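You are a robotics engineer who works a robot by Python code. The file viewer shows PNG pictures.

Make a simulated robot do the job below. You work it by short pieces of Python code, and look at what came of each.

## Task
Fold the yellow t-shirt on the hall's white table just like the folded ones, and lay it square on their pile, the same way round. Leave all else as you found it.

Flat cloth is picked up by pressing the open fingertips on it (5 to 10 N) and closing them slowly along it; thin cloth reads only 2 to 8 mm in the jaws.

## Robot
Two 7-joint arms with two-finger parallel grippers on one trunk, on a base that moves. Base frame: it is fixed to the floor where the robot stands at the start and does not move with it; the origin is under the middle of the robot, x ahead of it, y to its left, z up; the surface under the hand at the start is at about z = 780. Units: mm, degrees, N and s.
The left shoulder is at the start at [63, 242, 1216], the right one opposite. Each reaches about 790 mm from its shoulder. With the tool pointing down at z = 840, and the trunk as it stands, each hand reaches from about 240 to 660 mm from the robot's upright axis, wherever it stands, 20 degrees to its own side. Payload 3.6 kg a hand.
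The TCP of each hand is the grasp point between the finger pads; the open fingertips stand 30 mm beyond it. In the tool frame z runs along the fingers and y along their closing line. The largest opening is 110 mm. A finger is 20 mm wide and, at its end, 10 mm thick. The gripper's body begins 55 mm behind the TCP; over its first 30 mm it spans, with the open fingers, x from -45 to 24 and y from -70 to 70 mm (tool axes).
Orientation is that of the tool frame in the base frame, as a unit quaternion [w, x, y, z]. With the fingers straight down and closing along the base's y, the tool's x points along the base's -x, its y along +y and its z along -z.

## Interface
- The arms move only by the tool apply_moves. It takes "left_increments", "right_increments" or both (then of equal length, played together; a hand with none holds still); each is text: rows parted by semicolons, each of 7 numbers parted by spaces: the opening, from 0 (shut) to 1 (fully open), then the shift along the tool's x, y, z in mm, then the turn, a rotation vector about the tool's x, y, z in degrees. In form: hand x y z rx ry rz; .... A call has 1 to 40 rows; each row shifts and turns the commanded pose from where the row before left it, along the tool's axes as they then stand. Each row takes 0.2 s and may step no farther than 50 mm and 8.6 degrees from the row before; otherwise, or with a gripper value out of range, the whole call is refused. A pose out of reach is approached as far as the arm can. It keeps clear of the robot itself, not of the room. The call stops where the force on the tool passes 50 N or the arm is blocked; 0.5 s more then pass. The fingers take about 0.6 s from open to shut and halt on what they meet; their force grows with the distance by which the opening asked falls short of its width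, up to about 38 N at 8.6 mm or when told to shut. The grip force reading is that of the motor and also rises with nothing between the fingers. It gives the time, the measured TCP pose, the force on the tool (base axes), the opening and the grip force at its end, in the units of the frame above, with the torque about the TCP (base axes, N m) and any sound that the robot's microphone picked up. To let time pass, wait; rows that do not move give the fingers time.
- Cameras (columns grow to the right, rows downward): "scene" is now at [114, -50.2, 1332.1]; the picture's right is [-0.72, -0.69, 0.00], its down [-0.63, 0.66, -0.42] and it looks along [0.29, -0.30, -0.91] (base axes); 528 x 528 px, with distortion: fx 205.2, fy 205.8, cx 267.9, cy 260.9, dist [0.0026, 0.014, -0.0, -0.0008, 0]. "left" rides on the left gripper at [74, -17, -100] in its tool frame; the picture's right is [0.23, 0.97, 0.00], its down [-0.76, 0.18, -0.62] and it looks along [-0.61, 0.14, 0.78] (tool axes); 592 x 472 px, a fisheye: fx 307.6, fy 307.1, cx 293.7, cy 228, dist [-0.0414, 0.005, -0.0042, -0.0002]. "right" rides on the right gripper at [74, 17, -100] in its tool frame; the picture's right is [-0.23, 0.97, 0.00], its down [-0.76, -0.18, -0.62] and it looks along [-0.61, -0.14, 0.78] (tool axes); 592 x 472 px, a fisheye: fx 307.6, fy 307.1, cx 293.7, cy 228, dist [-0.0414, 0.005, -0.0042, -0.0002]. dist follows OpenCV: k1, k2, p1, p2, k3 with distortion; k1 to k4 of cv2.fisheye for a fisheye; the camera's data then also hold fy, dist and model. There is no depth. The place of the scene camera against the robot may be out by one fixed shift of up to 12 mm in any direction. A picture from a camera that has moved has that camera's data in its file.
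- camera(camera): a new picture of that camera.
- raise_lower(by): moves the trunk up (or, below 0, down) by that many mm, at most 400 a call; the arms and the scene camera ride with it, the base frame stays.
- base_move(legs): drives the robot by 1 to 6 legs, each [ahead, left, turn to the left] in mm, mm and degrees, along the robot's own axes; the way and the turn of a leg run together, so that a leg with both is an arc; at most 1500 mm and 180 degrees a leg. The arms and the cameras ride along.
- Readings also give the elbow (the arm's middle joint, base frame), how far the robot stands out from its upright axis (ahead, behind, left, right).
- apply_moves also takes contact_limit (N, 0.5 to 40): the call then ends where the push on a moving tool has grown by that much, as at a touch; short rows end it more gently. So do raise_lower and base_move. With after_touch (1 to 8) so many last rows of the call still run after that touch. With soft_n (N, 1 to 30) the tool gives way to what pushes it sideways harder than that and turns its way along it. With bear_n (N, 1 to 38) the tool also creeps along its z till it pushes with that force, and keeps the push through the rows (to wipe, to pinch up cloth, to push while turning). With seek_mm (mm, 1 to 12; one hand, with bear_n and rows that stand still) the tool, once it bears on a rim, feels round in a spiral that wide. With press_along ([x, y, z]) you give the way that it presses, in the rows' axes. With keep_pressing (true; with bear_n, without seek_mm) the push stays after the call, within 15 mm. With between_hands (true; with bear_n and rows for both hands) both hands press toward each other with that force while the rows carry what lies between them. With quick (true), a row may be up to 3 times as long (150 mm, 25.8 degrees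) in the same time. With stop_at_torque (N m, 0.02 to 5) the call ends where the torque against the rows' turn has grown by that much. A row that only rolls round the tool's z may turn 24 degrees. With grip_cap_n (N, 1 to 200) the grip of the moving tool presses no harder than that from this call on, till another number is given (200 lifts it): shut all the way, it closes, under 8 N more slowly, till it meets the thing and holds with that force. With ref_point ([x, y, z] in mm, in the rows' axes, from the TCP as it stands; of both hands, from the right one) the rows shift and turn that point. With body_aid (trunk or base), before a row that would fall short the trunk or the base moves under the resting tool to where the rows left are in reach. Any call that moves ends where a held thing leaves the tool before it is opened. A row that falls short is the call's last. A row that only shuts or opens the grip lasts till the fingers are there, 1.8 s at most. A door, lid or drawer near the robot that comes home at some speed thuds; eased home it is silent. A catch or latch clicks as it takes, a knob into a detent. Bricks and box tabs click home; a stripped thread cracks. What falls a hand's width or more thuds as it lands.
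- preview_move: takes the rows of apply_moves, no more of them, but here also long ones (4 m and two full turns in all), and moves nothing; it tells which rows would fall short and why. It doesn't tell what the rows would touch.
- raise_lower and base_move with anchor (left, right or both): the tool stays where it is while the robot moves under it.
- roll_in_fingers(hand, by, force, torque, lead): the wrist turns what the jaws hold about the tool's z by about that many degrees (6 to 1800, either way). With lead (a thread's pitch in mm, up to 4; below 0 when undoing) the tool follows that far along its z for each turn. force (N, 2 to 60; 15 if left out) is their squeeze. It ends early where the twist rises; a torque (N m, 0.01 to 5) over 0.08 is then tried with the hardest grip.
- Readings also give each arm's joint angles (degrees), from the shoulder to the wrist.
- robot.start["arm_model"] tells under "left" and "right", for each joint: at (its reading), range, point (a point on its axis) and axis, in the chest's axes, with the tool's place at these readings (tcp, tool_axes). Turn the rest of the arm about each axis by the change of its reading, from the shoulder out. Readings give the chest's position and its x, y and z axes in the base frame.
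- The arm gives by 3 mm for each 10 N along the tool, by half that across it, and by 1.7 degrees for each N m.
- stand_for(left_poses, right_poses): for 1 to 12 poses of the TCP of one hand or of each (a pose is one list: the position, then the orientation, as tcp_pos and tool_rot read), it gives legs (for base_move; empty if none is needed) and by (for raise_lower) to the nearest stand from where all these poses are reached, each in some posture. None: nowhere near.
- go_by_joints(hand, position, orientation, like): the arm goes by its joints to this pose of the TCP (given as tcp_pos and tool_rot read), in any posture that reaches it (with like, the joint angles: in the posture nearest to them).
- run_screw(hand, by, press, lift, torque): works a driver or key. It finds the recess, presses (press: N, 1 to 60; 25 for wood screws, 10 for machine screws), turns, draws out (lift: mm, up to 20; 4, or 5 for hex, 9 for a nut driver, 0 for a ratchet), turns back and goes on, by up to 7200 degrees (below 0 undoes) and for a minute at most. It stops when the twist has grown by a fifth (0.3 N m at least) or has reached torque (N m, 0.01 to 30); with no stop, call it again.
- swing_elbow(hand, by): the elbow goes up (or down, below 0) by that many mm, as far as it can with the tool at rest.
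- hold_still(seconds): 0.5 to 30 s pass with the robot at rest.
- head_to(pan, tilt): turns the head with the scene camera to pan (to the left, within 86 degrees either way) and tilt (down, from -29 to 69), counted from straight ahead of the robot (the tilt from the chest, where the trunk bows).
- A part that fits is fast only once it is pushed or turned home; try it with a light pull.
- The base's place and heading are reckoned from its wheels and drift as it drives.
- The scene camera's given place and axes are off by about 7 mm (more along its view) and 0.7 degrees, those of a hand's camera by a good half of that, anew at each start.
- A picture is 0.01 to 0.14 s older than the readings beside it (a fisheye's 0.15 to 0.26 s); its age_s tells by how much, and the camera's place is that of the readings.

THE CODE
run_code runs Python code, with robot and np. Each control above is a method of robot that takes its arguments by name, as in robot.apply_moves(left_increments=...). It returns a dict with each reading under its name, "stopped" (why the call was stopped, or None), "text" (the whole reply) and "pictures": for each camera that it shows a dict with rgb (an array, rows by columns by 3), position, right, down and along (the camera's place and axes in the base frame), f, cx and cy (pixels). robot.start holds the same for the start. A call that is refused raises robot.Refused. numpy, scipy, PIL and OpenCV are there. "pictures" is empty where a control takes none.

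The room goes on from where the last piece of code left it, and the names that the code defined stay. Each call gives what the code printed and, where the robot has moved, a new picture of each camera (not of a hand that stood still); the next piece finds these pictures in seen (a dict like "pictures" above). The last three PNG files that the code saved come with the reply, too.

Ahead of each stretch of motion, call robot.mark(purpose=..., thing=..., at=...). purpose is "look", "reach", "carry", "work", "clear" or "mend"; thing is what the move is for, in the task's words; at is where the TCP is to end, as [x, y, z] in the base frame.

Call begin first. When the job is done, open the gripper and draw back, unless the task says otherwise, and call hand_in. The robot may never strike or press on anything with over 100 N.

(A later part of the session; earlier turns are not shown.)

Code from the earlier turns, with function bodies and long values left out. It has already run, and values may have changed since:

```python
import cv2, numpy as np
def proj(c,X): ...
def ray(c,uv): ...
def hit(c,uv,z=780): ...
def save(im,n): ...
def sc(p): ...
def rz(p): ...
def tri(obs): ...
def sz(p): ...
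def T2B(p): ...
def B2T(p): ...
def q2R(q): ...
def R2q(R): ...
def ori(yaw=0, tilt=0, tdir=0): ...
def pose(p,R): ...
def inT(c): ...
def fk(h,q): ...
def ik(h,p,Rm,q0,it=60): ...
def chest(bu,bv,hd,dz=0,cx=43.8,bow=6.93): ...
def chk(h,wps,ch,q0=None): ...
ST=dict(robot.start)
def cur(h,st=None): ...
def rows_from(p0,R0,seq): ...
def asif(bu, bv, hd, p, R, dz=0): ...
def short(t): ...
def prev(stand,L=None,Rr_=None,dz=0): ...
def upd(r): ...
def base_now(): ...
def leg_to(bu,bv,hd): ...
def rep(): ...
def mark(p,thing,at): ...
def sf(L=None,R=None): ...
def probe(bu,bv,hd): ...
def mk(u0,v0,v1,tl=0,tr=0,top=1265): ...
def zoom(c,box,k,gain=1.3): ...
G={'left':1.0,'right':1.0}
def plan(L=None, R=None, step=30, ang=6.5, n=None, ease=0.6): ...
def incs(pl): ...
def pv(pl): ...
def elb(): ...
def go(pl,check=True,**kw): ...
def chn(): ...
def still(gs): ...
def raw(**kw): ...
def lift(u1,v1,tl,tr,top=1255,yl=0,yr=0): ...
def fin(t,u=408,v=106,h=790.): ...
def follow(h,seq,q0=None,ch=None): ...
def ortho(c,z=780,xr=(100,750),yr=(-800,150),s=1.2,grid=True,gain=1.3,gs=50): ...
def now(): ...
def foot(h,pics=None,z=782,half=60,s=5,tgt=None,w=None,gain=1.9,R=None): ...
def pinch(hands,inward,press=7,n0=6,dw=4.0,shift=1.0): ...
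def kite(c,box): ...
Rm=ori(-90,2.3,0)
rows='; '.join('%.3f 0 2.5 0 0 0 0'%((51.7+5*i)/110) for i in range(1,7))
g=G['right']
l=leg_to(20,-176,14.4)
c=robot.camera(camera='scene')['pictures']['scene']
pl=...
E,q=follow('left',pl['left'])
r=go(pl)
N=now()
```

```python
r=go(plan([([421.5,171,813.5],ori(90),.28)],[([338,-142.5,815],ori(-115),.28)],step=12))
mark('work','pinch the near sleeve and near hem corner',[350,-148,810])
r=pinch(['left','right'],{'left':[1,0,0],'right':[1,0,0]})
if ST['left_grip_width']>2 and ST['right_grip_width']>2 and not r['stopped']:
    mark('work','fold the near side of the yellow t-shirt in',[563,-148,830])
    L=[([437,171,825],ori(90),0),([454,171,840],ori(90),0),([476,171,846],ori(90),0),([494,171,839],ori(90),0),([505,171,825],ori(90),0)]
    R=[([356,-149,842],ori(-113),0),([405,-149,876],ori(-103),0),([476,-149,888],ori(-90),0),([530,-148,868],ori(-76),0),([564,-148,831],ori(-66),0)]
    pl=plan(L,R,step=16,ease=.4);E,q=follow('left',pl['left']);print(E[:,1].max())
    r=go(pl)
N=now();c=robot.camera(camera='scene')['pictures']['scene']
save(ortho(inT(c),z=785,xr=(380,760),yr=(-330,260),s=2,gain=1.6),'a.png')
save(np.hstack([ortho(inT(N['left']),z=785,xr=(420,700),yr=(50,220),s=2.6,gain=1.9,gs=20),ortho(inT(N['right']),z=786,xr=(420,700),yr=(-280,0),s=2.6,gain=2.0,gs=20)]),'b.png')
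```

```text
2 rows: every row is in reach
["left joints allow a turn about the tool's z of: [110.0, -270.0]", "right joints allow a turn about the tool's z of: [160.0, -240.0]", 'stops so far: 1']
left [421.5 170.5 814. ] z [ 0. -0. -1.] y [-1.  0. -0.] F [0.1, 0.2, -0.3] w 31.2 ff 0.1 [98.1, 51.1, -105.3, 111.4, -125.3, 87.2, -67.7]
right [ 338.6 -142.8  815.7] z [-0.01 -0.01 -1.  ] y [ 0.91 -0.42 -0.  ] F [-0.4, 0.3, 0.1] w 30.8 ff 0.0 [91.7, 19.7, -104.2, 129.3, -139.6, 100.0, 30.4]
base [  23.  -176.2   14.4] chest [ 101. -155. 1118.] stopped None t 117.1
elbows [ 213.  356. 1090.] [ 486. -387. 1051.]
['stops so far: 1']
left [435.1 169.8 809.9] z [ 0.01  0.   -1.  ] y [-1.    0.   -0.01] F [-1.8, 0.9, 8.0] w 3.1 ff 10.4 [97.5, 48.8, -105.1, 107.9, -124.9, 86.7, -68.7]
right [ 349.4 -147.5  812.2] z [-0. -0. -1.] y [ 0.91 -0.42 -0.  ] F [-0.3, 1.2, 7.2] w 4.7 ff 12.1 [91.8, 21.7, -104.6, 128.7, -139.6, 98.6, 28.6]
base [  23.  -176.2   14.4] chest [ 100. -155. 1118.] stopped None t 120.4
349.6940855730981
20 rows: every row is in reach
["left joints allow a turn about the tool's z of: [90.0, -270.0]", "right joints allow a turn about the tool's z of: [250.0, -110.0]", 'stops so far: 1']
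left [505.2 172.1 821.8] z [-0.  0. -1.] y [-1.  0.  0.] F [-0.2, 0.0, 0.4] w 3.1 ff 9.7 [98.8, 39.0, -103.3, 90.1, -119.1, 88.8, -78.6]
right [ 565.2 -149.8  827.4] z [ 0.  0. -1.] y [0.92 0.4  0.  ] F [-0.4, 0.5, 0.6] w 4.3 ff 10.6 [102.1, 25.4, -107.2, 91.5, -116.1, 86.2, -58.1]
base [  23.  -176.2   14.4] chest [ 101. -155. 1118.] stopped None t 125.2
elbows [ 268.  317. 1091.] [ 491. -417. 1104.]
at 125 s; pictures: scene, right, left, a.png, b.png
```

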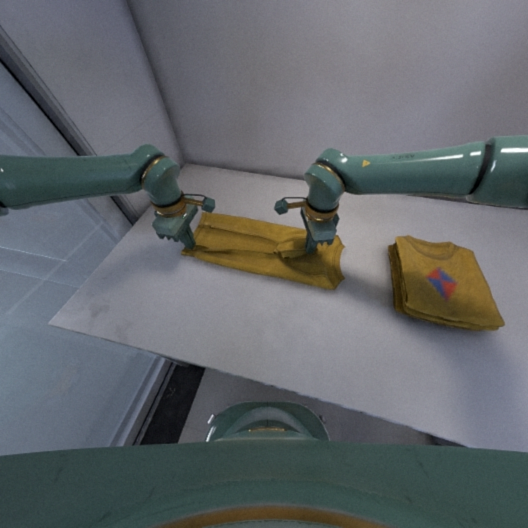

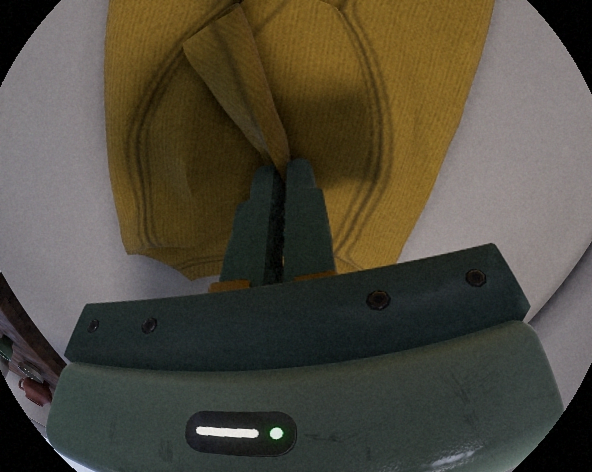

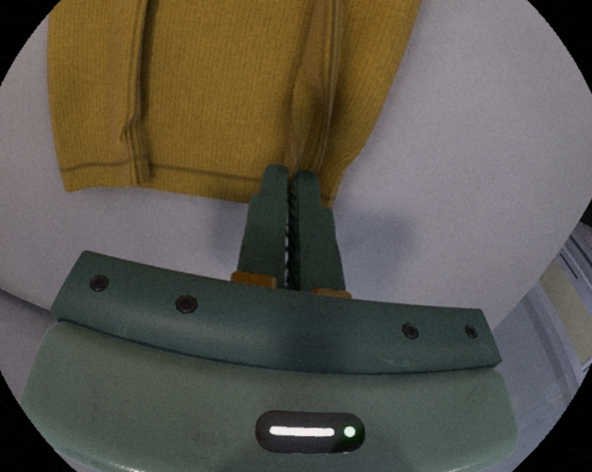

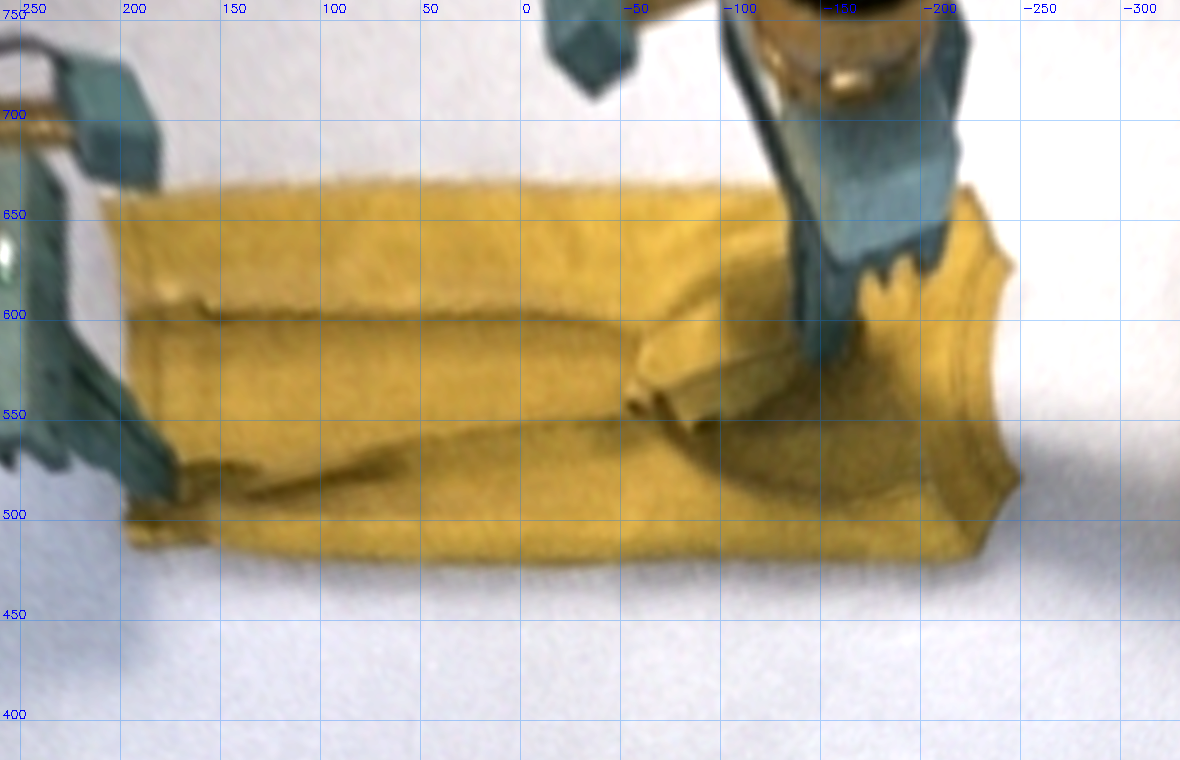

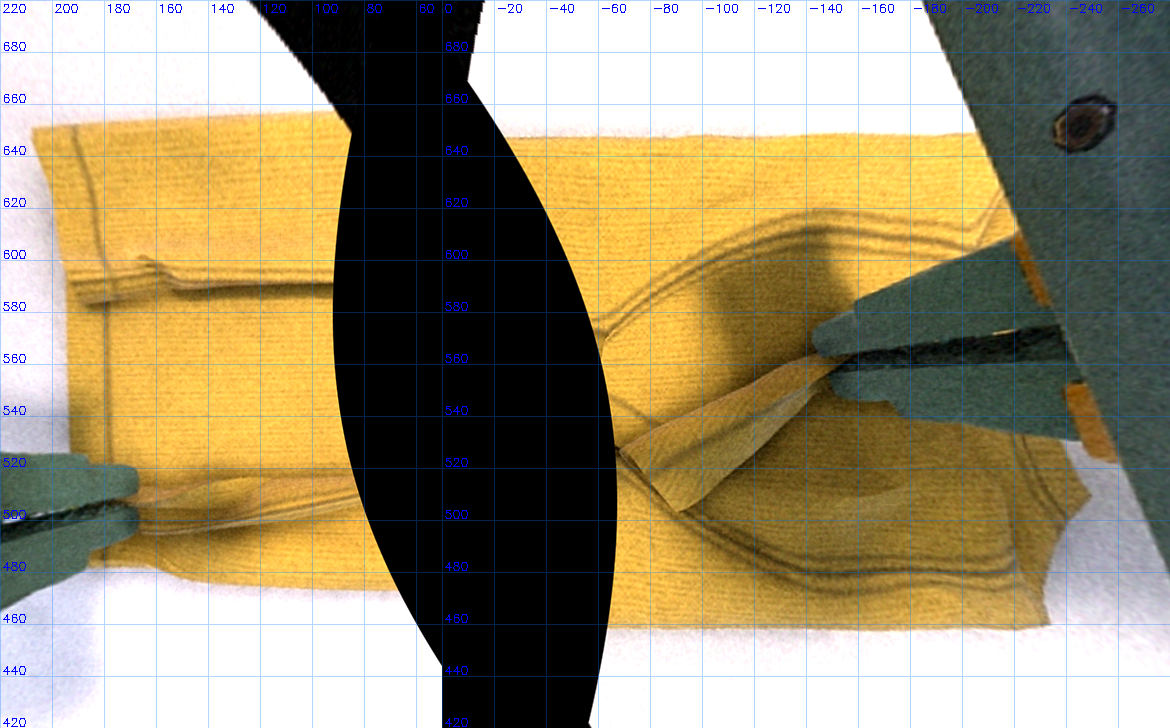

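```python
mark('work','smooth the near side of the yellow t-shirt',[607,-105,822])
pL,RL=cur('left');pR,RR=cur('right')
pl={'left':[(.15,pL+[1,0,-1],RL),(.28,pL+[3,0,-2],RL),(.28,pL+[5,0,-3],RL)],'right':[(.15,pR+[1,0,-1],RR),(.28,pR+[1,1,-2],RR),(.28,pR+[0,2,-3],RR)]}
L=[([514,171,817.5],ori(90),.28),([563,168,817],ori(90),.28),([572,162,838],ori(90),.28)]
R=[([553,-128,821.5],ori(-66),.28),([606,-105,821],ori(-66),.28),([615,-102,845],ori(-66),.28)]
p2=plan(L,R,step=9,ease=.3)
for h in pl: pl[h]+=[(.28,p,R_) for g,p,R_ in p2[h][1:]]
pl['left']=[x if i<3 or x[1][0]>pL[0]+5 else (.28,np.r_[pL[0]+5,x[1][1],min(x[1][2],pL[2]-3)],x[2]) for i,x in enumerate(pl['left'])]
r=go(pl)
N=now();c=robot.camera(camera='scene')['pictures']['scene']
save(ortho(inT(c),z=785,xr=(380,760),yr=(-330,260),s=2,gain=1.6),'a.png')
save(np.hstack([ortho(inT(N['left']),z=785,xr=(420,700),yr=(50,220),s=2.6,gain=1.9,gs=20),ortho(inT(N['right']),z=786,xr=(420,700),yr=(-280,0),s=2.6,gain=2.0,gs=20)]),'b.png')
```

```text
16 rows: every row is in reach
["left joints allow a turn about the tool's z of: [80.0, -280.0]", "right joints allow a turn about the tool's z of: [260.0, -100.0]", 'stops so far: 1']
left [572.4 162.7 836.9] z [-0. -0. -1.] y [-1. -0.  0.] F [0.3, 0.2, -0.7] w 31.2 ff 0.0 [99.7, 27.2, -102.3, 69.6, -114.4, 91.2, -88.8]
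right [ 614.7 -101.3  844.8] z [-0.   -0.01 -1.  ] y [ 0.91  0.41 -0.  ] F [-0.3, 0.1, 0.4] w 31.2 ff 0.0 [102.7, 13.5, -106.2, 69.7, -110.6, 89.7, -70.8]
base [  23.  -176.2   14.4] chest [ 101. -155. 1118.] stopped None t 128.9
elbows [ 311.  269. 1094.] [ 491. -352. 1107.]
at 129 s; pictures: scene, right, left, a.png, b.png
```

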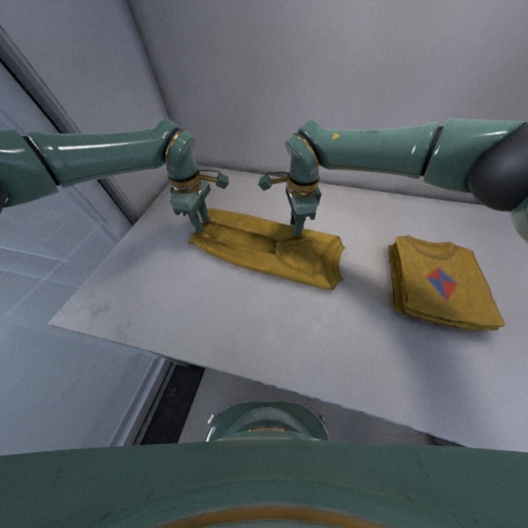

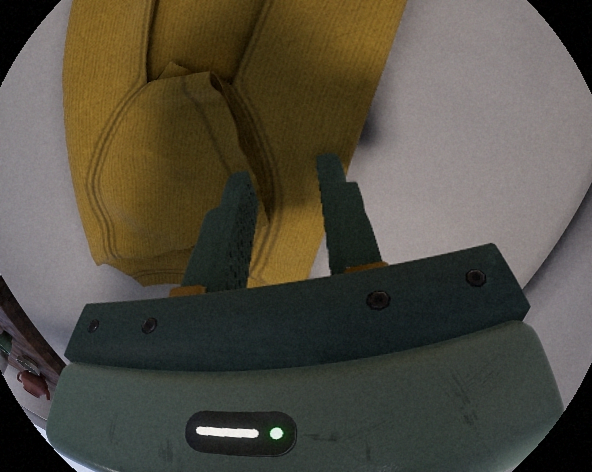

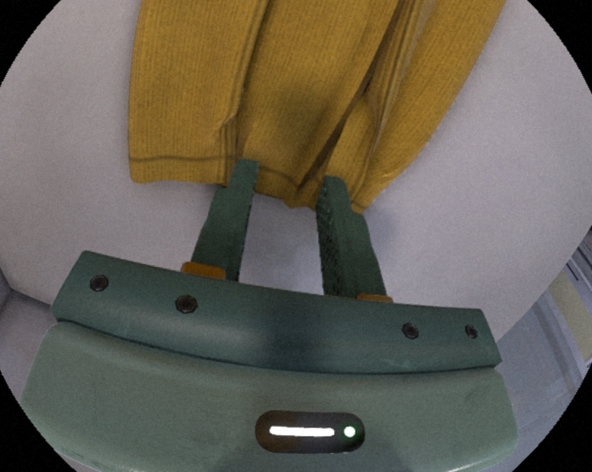

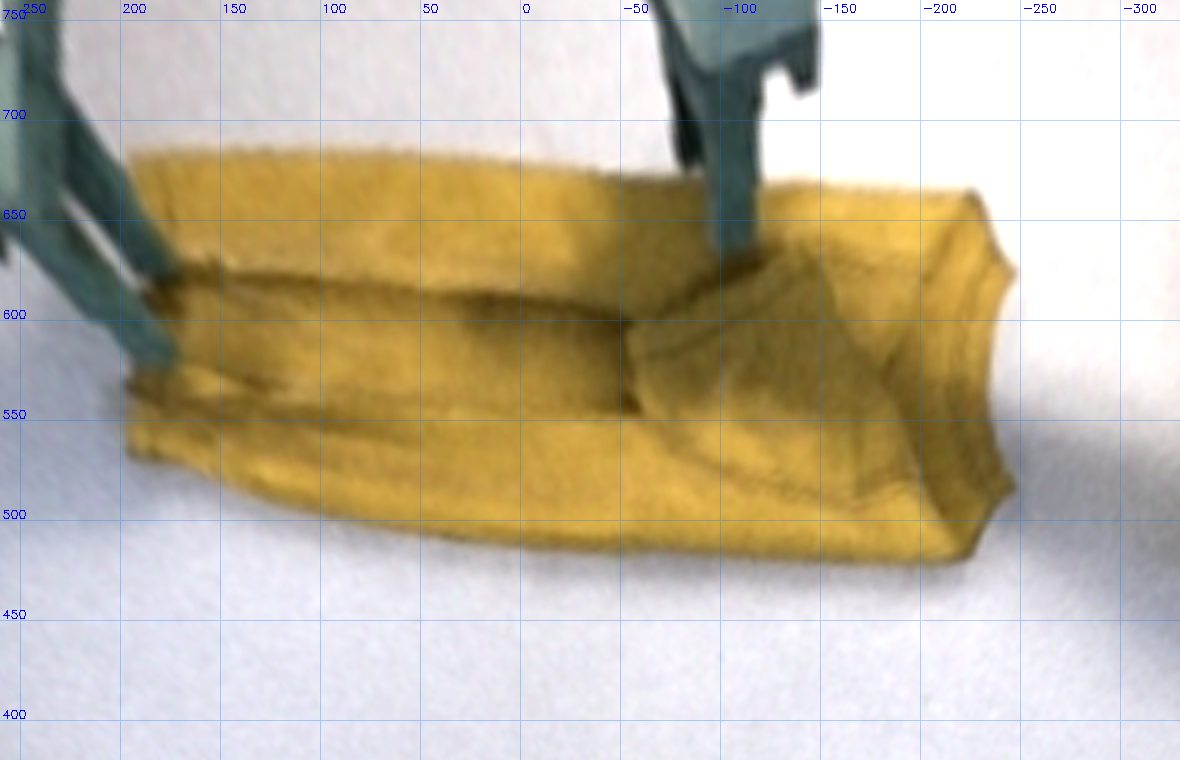

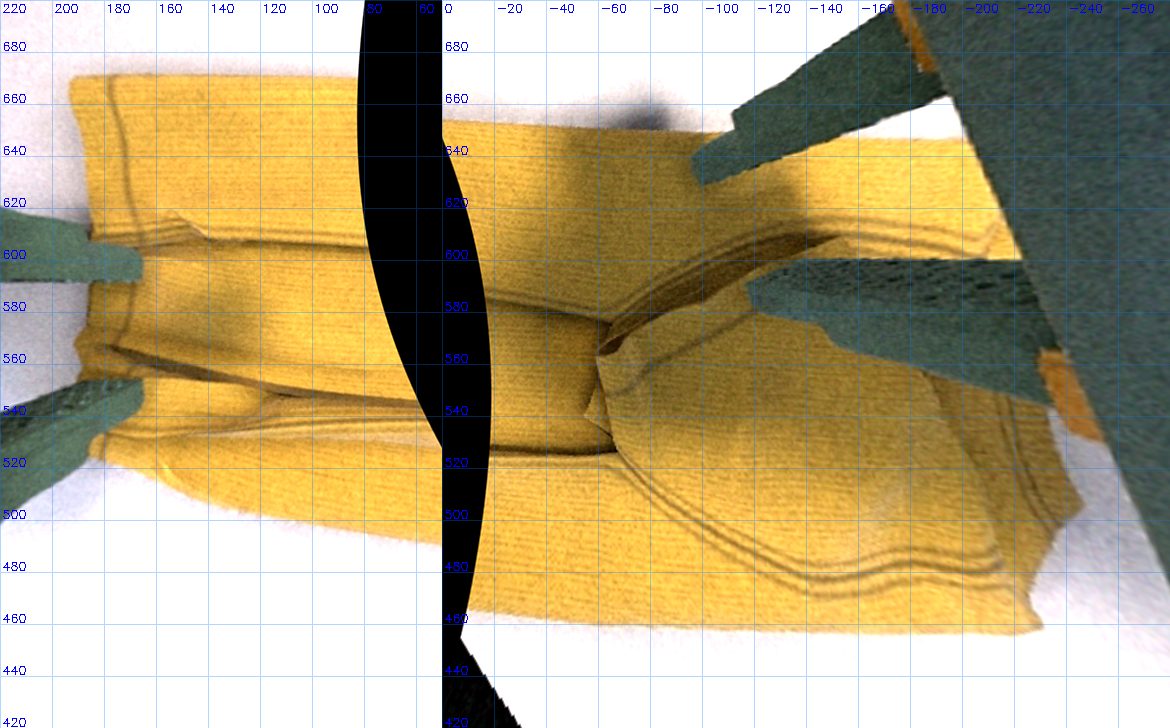

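```python
rep();elb()
N=now();P12=dict(N,scene=robot.camera(camera='scene')['pictures']['scene'])
save(zoom(N['left'],(200,0,520,240),4,2.0),'a.png')
save(zoom(P12['scene'],(175,195,355,300),7,1.7),'b.png')
save(zoom(N['right'],(50,0,420,300),3,2.1),'c.png')
```

```text
left [572.4 162.7 836.9] z [-0. -0. -1.] y [-1. -0.  0.] F [0.3, 0.2, -0.7] w 31.2 ff 0.0 [99.7, 27.2, -102.3, 69.6, -114.4, 91.2, -88.8]
right [ 614.7 -101.3  844.8] z [-0.   -0.01 -1.  ] y [ 0.91  0.41 -0.  ] F [-0.3, 0.1, 0.4] w 31.2 ff 0.0 [102.7, 13.5, -106.2, 69.7, -110.6, 89.7, -70.8]
base [  23.  -176.2   14.4] chest [ 101. -155. 1118.] stopped None t 128.9
elbows [ 311.  269. 1094.] [ 491. -352. 1107.]
at 129 s; pictures: a.png, b.png, c.png
```

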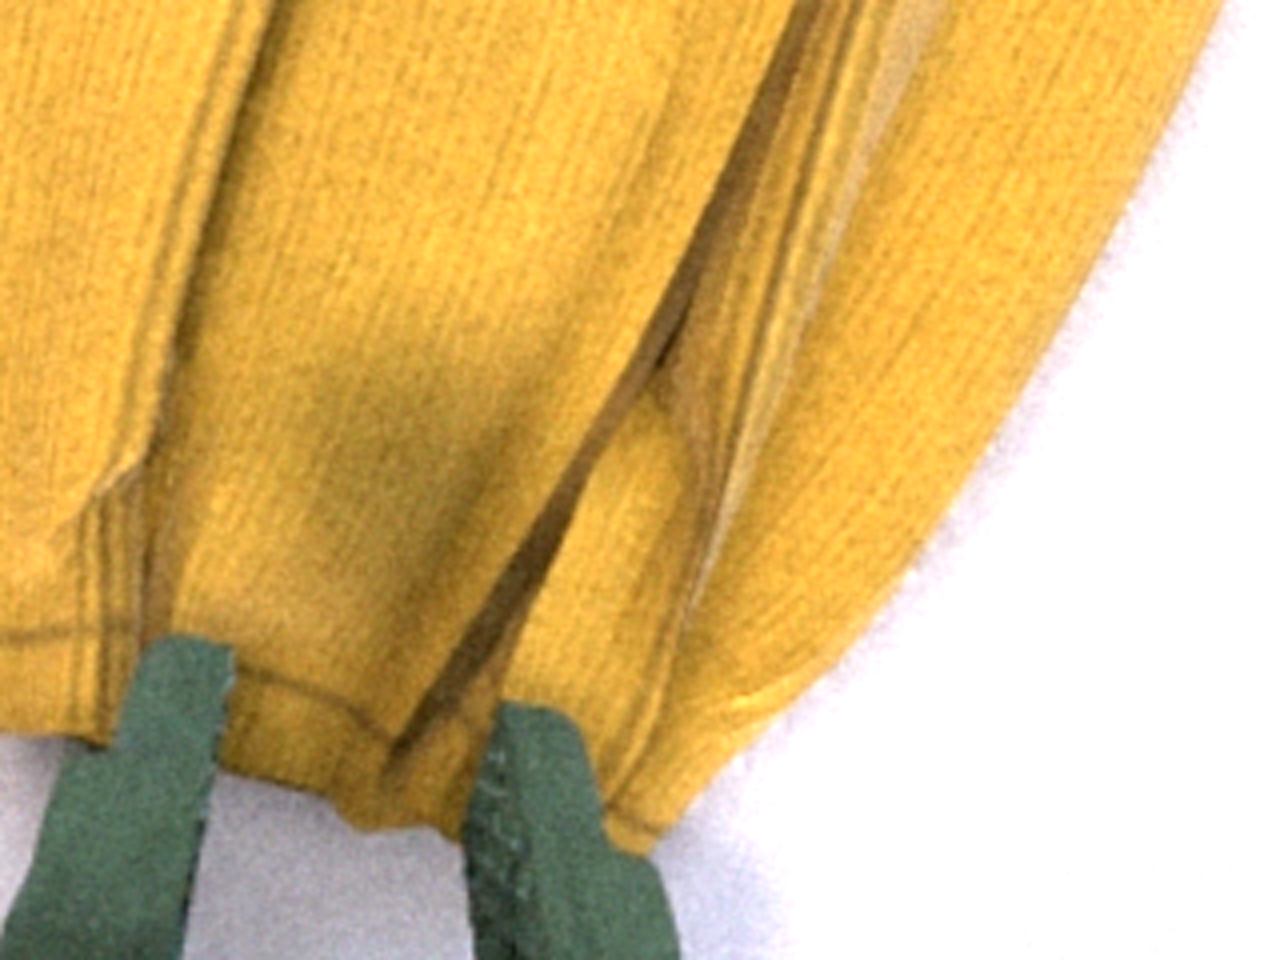

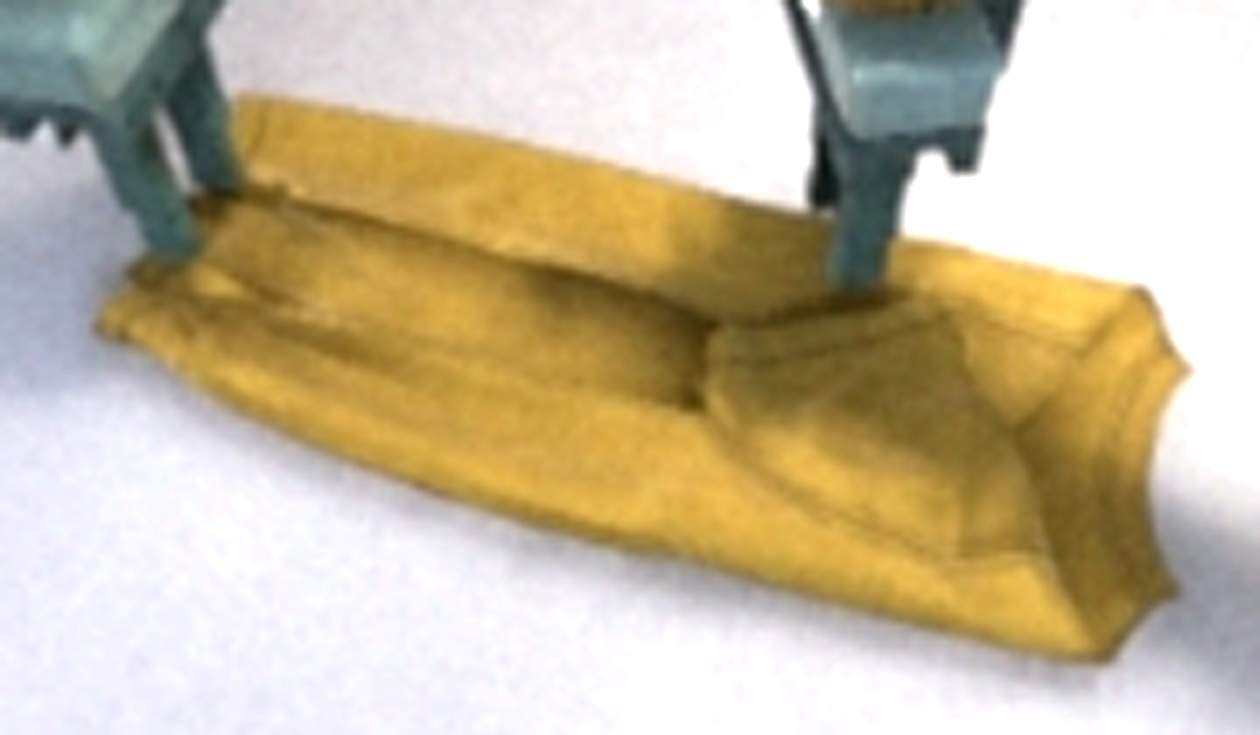

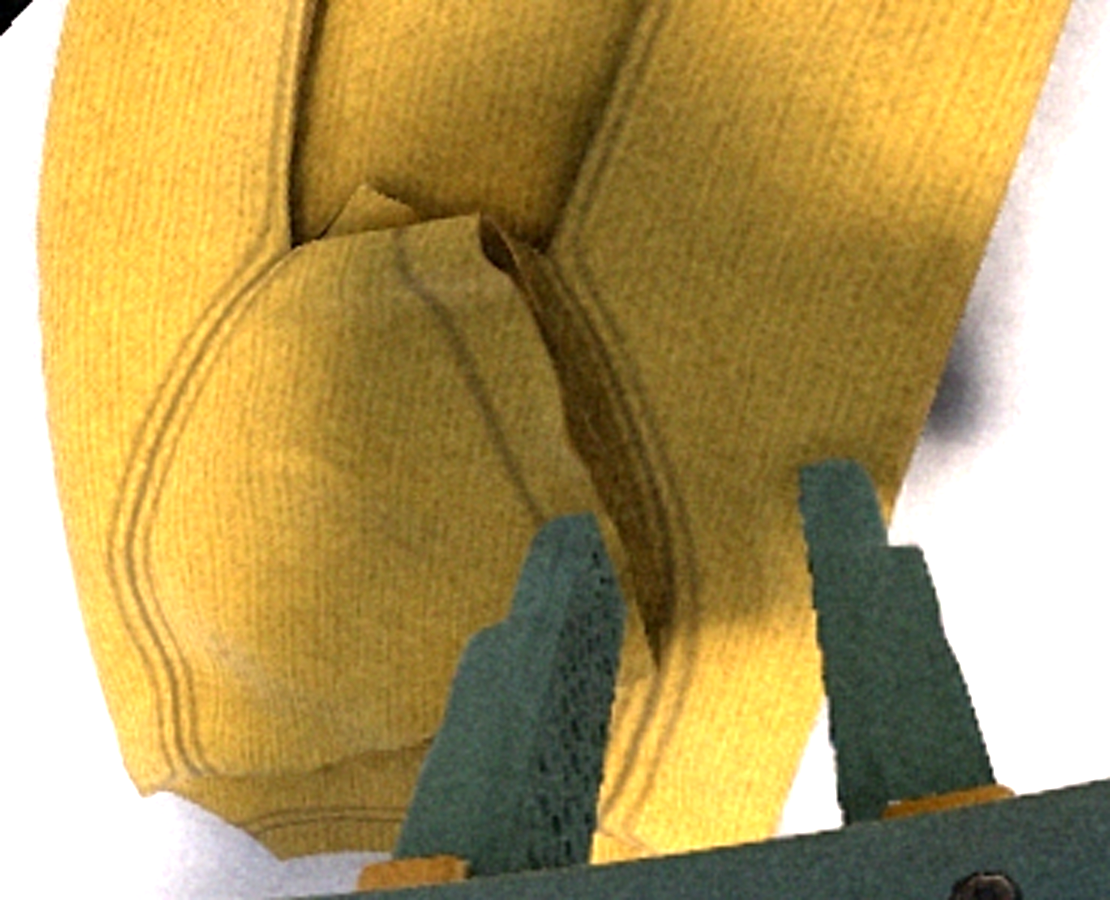

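```python
mark('mend','hem end of the yellow t-shirt',[522,140,812])
Rm=ori(90,1.6,180)
r=go(plan([([561,146,834],Rm,.6),([558,140,818],Rm,.62)],step=12))
r=raw(left_increments=still([.62]*7),bear_n=5);print('torque',B2T(ST['left_torque']))
N=now();save(foot('left',N,z=785,half=110,s=4.2),'a.png')
```

```text
4 rows: every row is in reach
["left joints allow a turn about the tool's z of: [90.0, -280.0]", 'stops so far: 1']
left [557.1 140.5 818.4] z [-0.03  0.   -1.  ] y [-1.    0.    0.03] F [0.1, 0.2, -0.5] w 67.1 ff 0.0 [98.0, 26.5, -102.9, 73.2, -115.5, 90.6, -84.5]
right [ 614.6 -101.4  844.6] z [-0.   -0.01 -1.  ] y [ 0.91  0.41 -0.01] F [-0.4, 0.1, 0.3] w 31.2 ff 0.1 [102.7, 13.5, -106.2, 69.7, -110.6, 89.7, -70.8]
base [  23.  -176.2   14.4] chest [ 101. -155. 1118.] stopped None t 130.1
elbows [ 312.  266. 1085.] [ 491. -352. 1107.]
['stops so far: 1']
left [557.2 140.3 810.7] z [-0.03  0.   -1.  ] y [-1.    0.    0.03] F [0.4, 0.4, 4.1] w 67.1 ff 0.0 [97.1, 26.2, -103.0, 72.5, -115.6, 89.7, -84.3]
right [ 614.9 -101.5  844.8] z [-0.   -0.01 -1.  ] y [ 0.91  0.41 -0.01] F [-0.2, 0.1, 0.0] w 31.2 ff 0.1 [102.7, 13.5, -106.2, 69.6, -110.6, 89.8, -70.9]
base [  23.  -176.2   14.4] chest [ 101. -155. 1118.] stopped None t 131.9
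torque [-0.01308444  0.00536632  0.01      ]
at 132 s; pictures: scene, left, a.png
```

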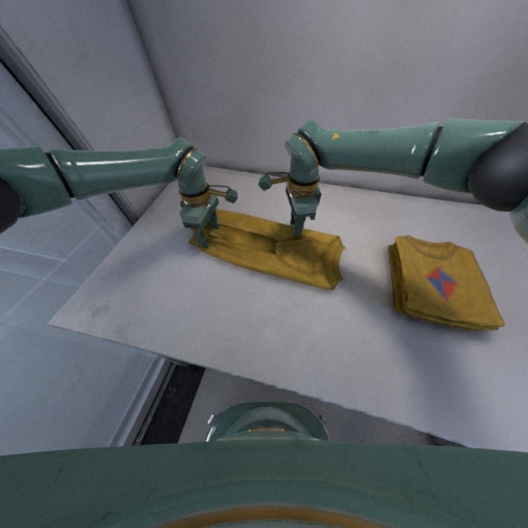

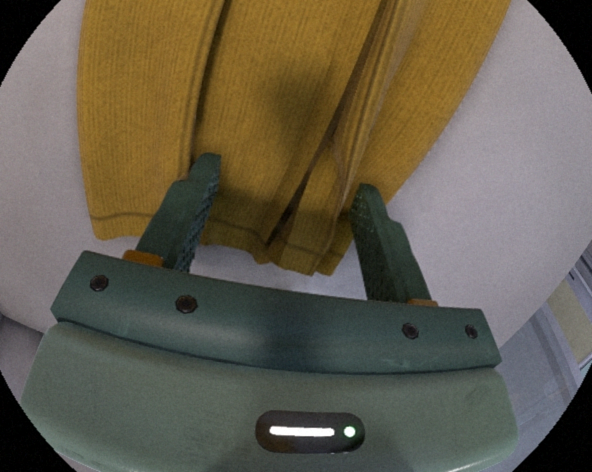

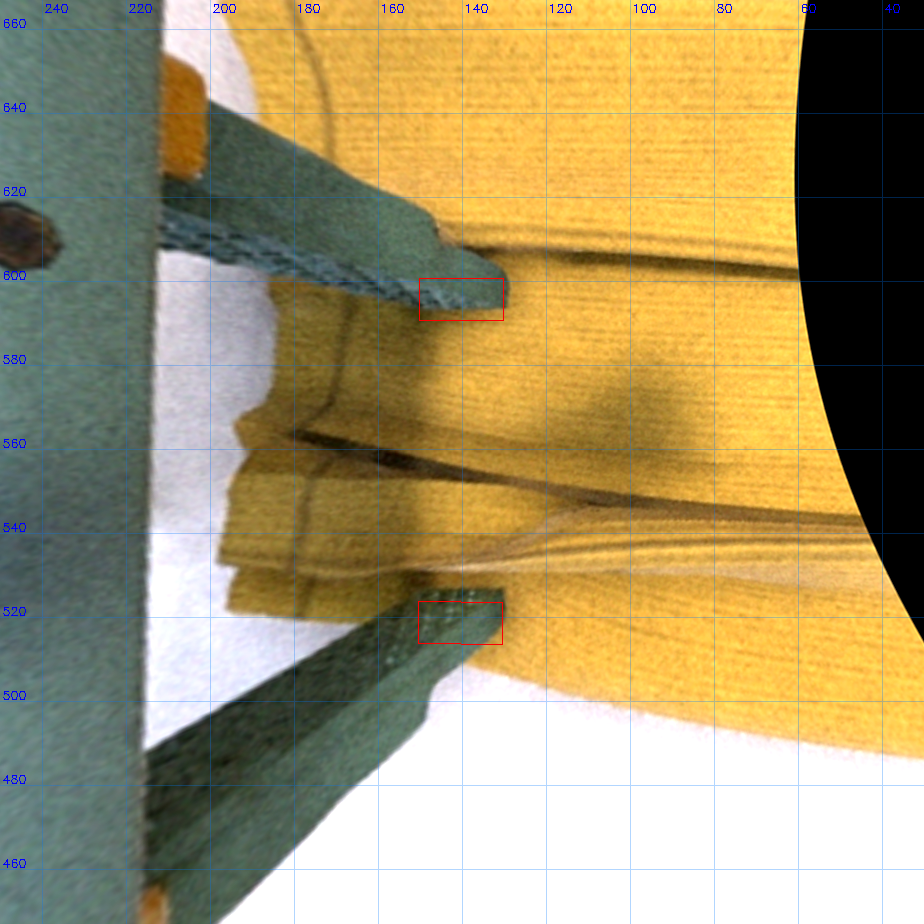

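```python
rows=['%.3f 0 2.2 0 0 0 0'%((68.2+4.4*i)/110) for i in range(1,6)];G['left']=90.2/110
rows+=['%.3f 0 4 0 0 0 0'%G['left']]*4
r=raw(left_increments='; '.join(rows),bear_n=5);print('torque',B2T(ST['left_torque']))
N=now();save(foot('left',N,z=785,half=125,s=3.8),'a.png');save(zoom(N['left'],(150,0,520,300),3,2.0),'b.png')
```

```text
['stops so far: 1']
left [530.6 139.6 810.5] z [-0.02 -0.   -1.  ] y [-1.    0.    0.02] F [1.1, -0.9, 4.5] w 90.5 ff 0.0 [97.4, 30.9, -103.2, 81.9, -117.5, 88.9, -79.0]
right [ 614.8 -101.5  845.1] z [-0.   -0.01 -1.  ] y [ 0.91  0.41 -0.  ] F [-0.2, 0.1, 0.0] w 31.2 ff 0.0 [102.7, 13.5, -106.2, 69.6, -110.6, 89.8, -70.9]
base [  23.  -176.2   14.4] chest [ 101. -155. 1118.] stopped None t 134.1
torque [ 0.06626675 -0.08067663  0.01      ]
at 134 s; pictures: scene, left, a.png, b.png
```

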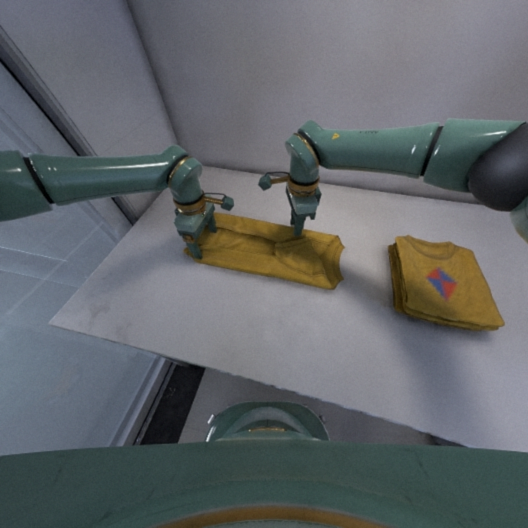

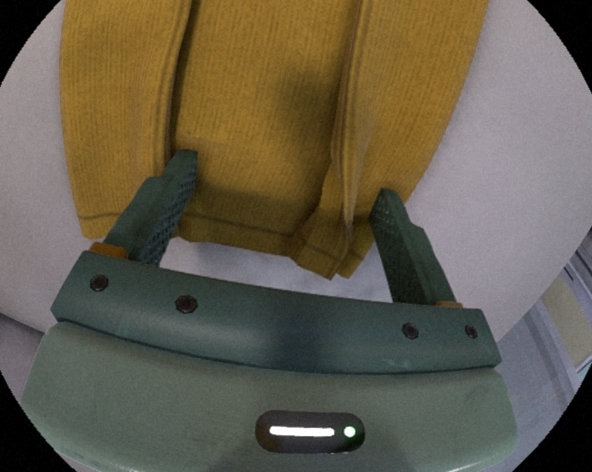

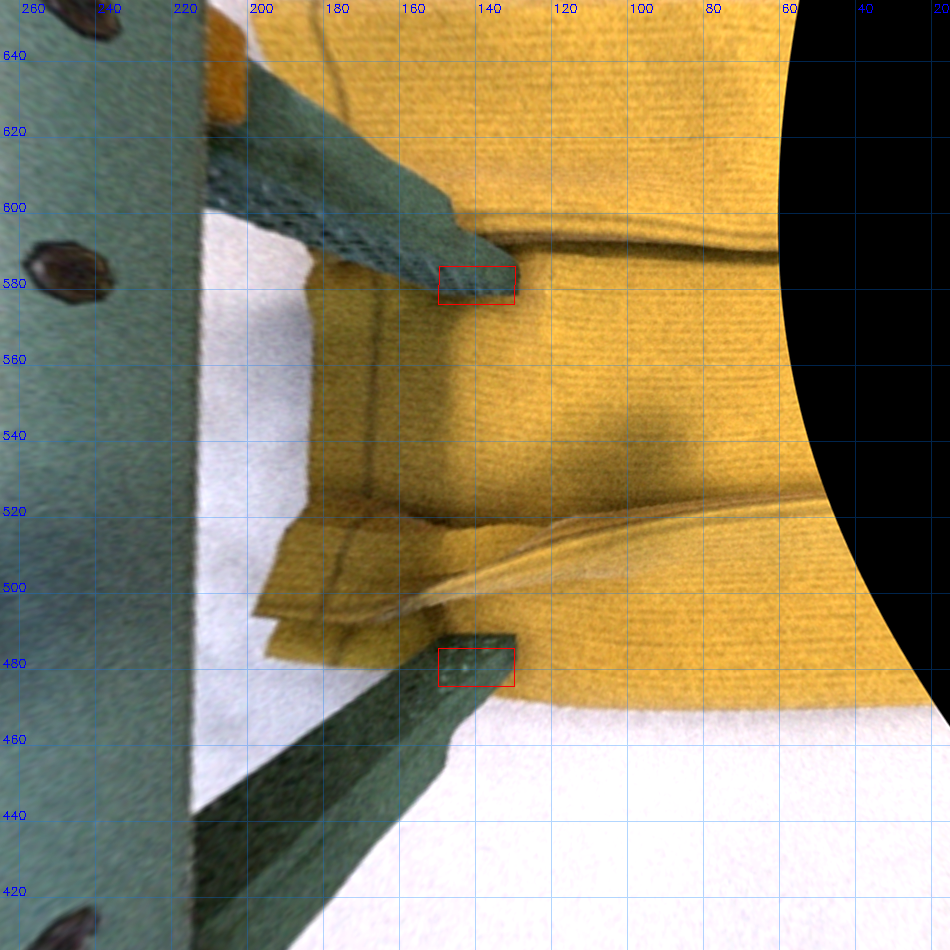

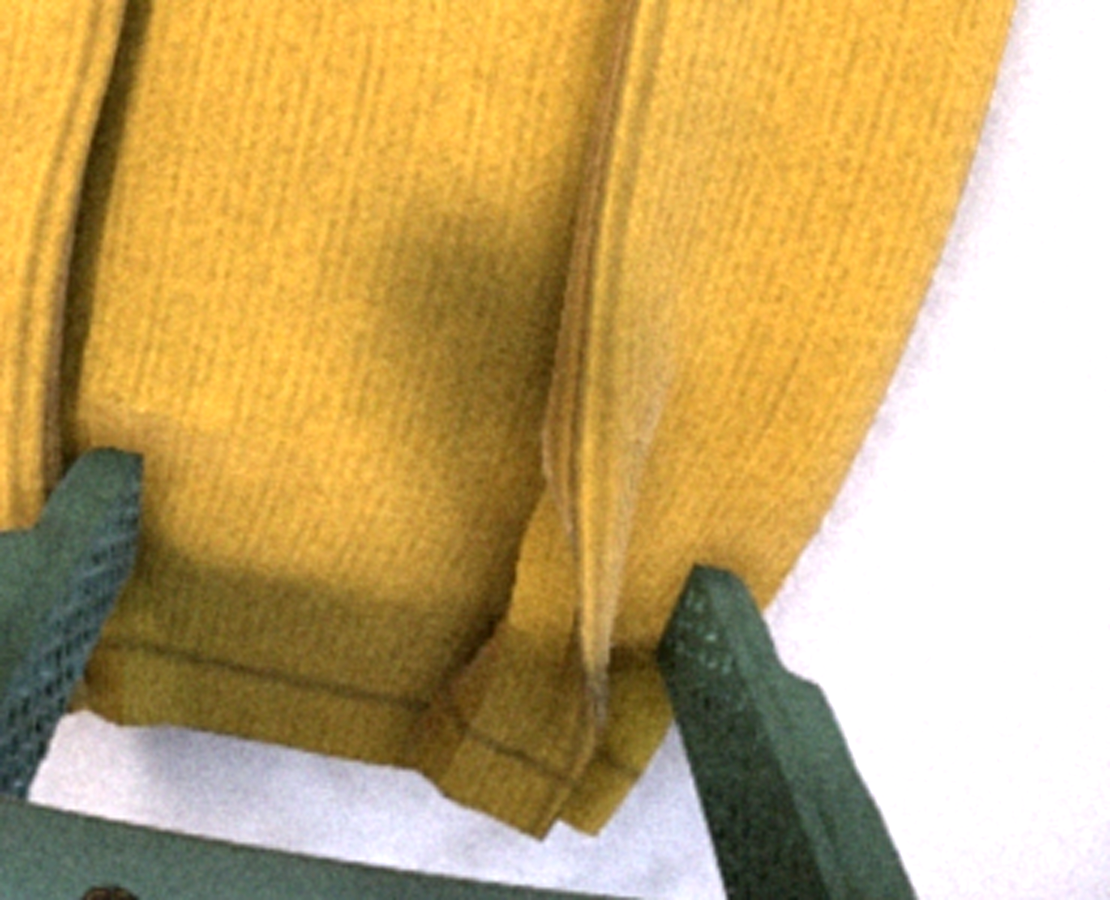

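```python
def nf(inner,v,z): return ([(576+inner)/2,v,z],ori(90,1.2,180),(576-inner)/110)
r=go(plan([nf(486,138,814.8),nf(503,130,815),nf(521,138,815.3),nf(533,158,815.5),nf(541,184,815.5)],step=5,ease=.2))
N=now();save(foot('left',N,z=785,half=125,s=3.8),'a.png');save(zoom(N['left'],(100,0,470,300),3,2.0),'b.png')
```

```text
17 rows: every row is in reach
["left joints allow a turn about the tool's z of: [80.0, -280.0]", 'stops so far: 1']
left [557.9 184.5 813.1] z [-0.02 -0.   -1.  ] y [-1.   -0.    0.02] F [-0.2, -0.3, -0.5] w 32.4 ff 0.3 [97.6, 30.0, -103.4, 70.3, -114.1, 89.2, -89.9]
right [ 615.1 -101.4  844.8] z [-0.   -0.01 -1.  ] y [ 0.91  0.41 -0.01] F [-0.2, 0.1, 0.0] w 31.2 ff 0.0 [102.7, 13.5, -106.2, 69.6, -110.6, 89.8, -70.9]
base [  23.  -176.2   14.4] chest [ 101. -155. 1118.] stopped None t 138.0
elbows [ 301.  281. 1084.] [ 491. -352. 1107.]
at 138 s; pictures: scene, left, a.png, b.png
```

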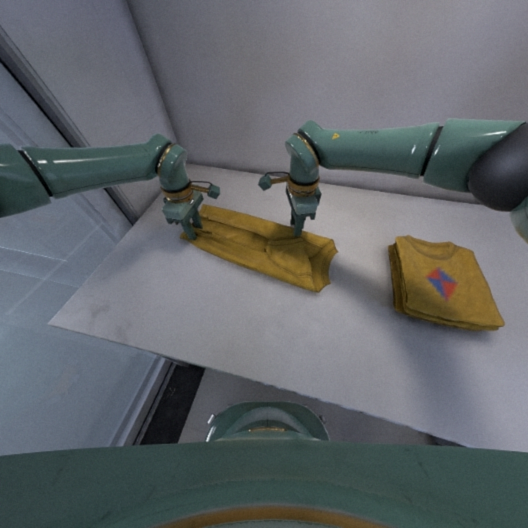

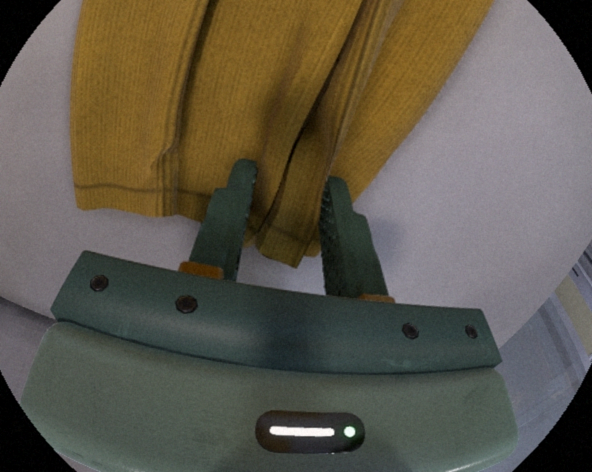

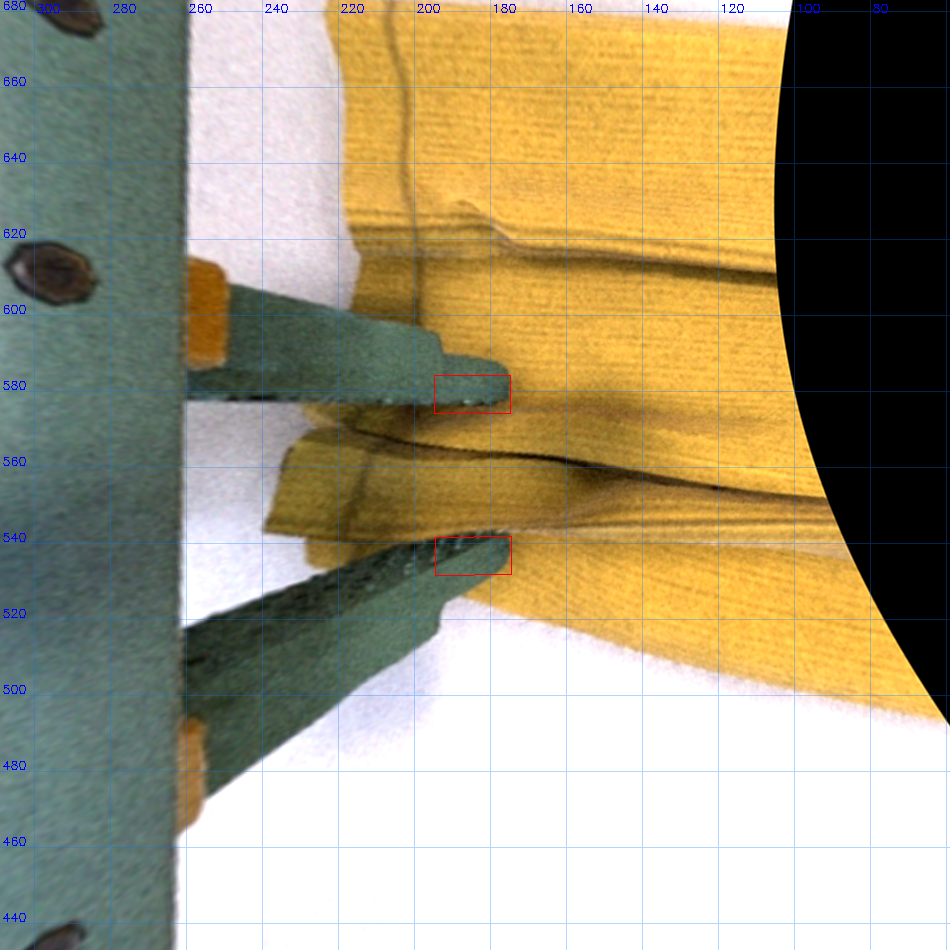

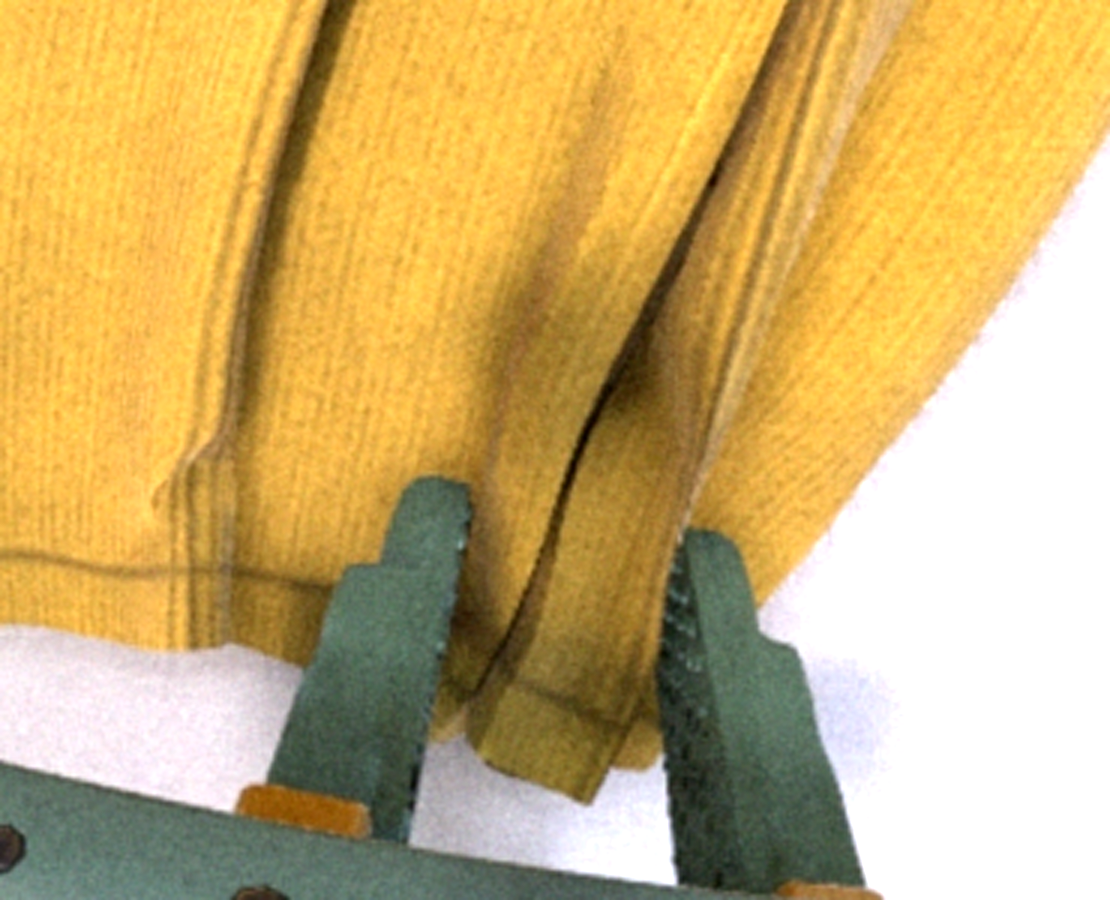

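```python
r=raw(left_increments=still([G['left']]*5),bear_n=5);print('torque',B2T(ST['left_torque']))
w0=G['left']*110
rows=['%.3f 0 2.5 0 0 0 0'%((w0+5*i)/110) for i in range(1,7)];G['left']=(w0+30)/110
rows+=['%.3f 0 4.5 0 0 0 0'%G['left']]*6
r=raw(left_increments='; '.join(rows),bear_n=5);print('torque',B2T(ST['left_torque']))
N=now();c=robot.camera(camera='scene')['pictures']['scene']
save(ortho(inT(c),z=785,xr=(380,760),yr=(-330,260),s=2,gain=1.6),'c.png')
save(foot('left',N,z=785,half=125,s=3.8),'a.png');save(zoom(N['left'],(100,0,470,300),3,2.0),'b.png')
```

```text
['stops so far: 1']
left [557.9 184.5 810.6] z [-0.03  0.   -1.  ] y [-1.   -0.    0.03] F [1.2, -0.1, 5.1] w 35.5 ff 0.1 [97.4, 29.6, -103.7, 69.9, -114.4, 89.1, -89.8]
right [ 614.9 -101.5  844.9] z [-0.   -0.01 -1.  ] y [ 0.91  0.41 -0.01] F [0.0, 0.3, 0.0] w 31.2 ff 0.1 [102.7, 13.4, -106.2, 69.6, -110.6, 89.8, -70.9]
base [  23.  -176.2   14.4] chest [ 101. -155. 1118.] stopped None t 139.2
torque [ 0.0098881   0.08001391 -0.01      ]
['stops so far: 1']
left [516.  184.2 810.4] z [-0.02 -0.   -1.  ] y [-1.   -0.    0.02] F [1.4, -0.4, 4.9] w 64.7 ff 0.0 [97.9, 37.4, -104.0, 84.1, -116.9, 87.9, -82.5]
right [ 614.9 -101.5  845.1] z [-0.   -0.01 -1.  ] y [ 0.91  0.41 -0.  ] F [0.0, 0.2, 0.0] w 31.2 ff 0.1 [102.7, 13.5, -106.2, 69.6, -110.5, 89.8, -70.9]
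base [  23.  -176.2   14.4] chest [ 101. -155. 1118.] stopped None t 142.0
torque [0.03454972 0.04697144 0.01      ]
at 142 s; pictures: scene, left, c.png, a.png, b.png
```

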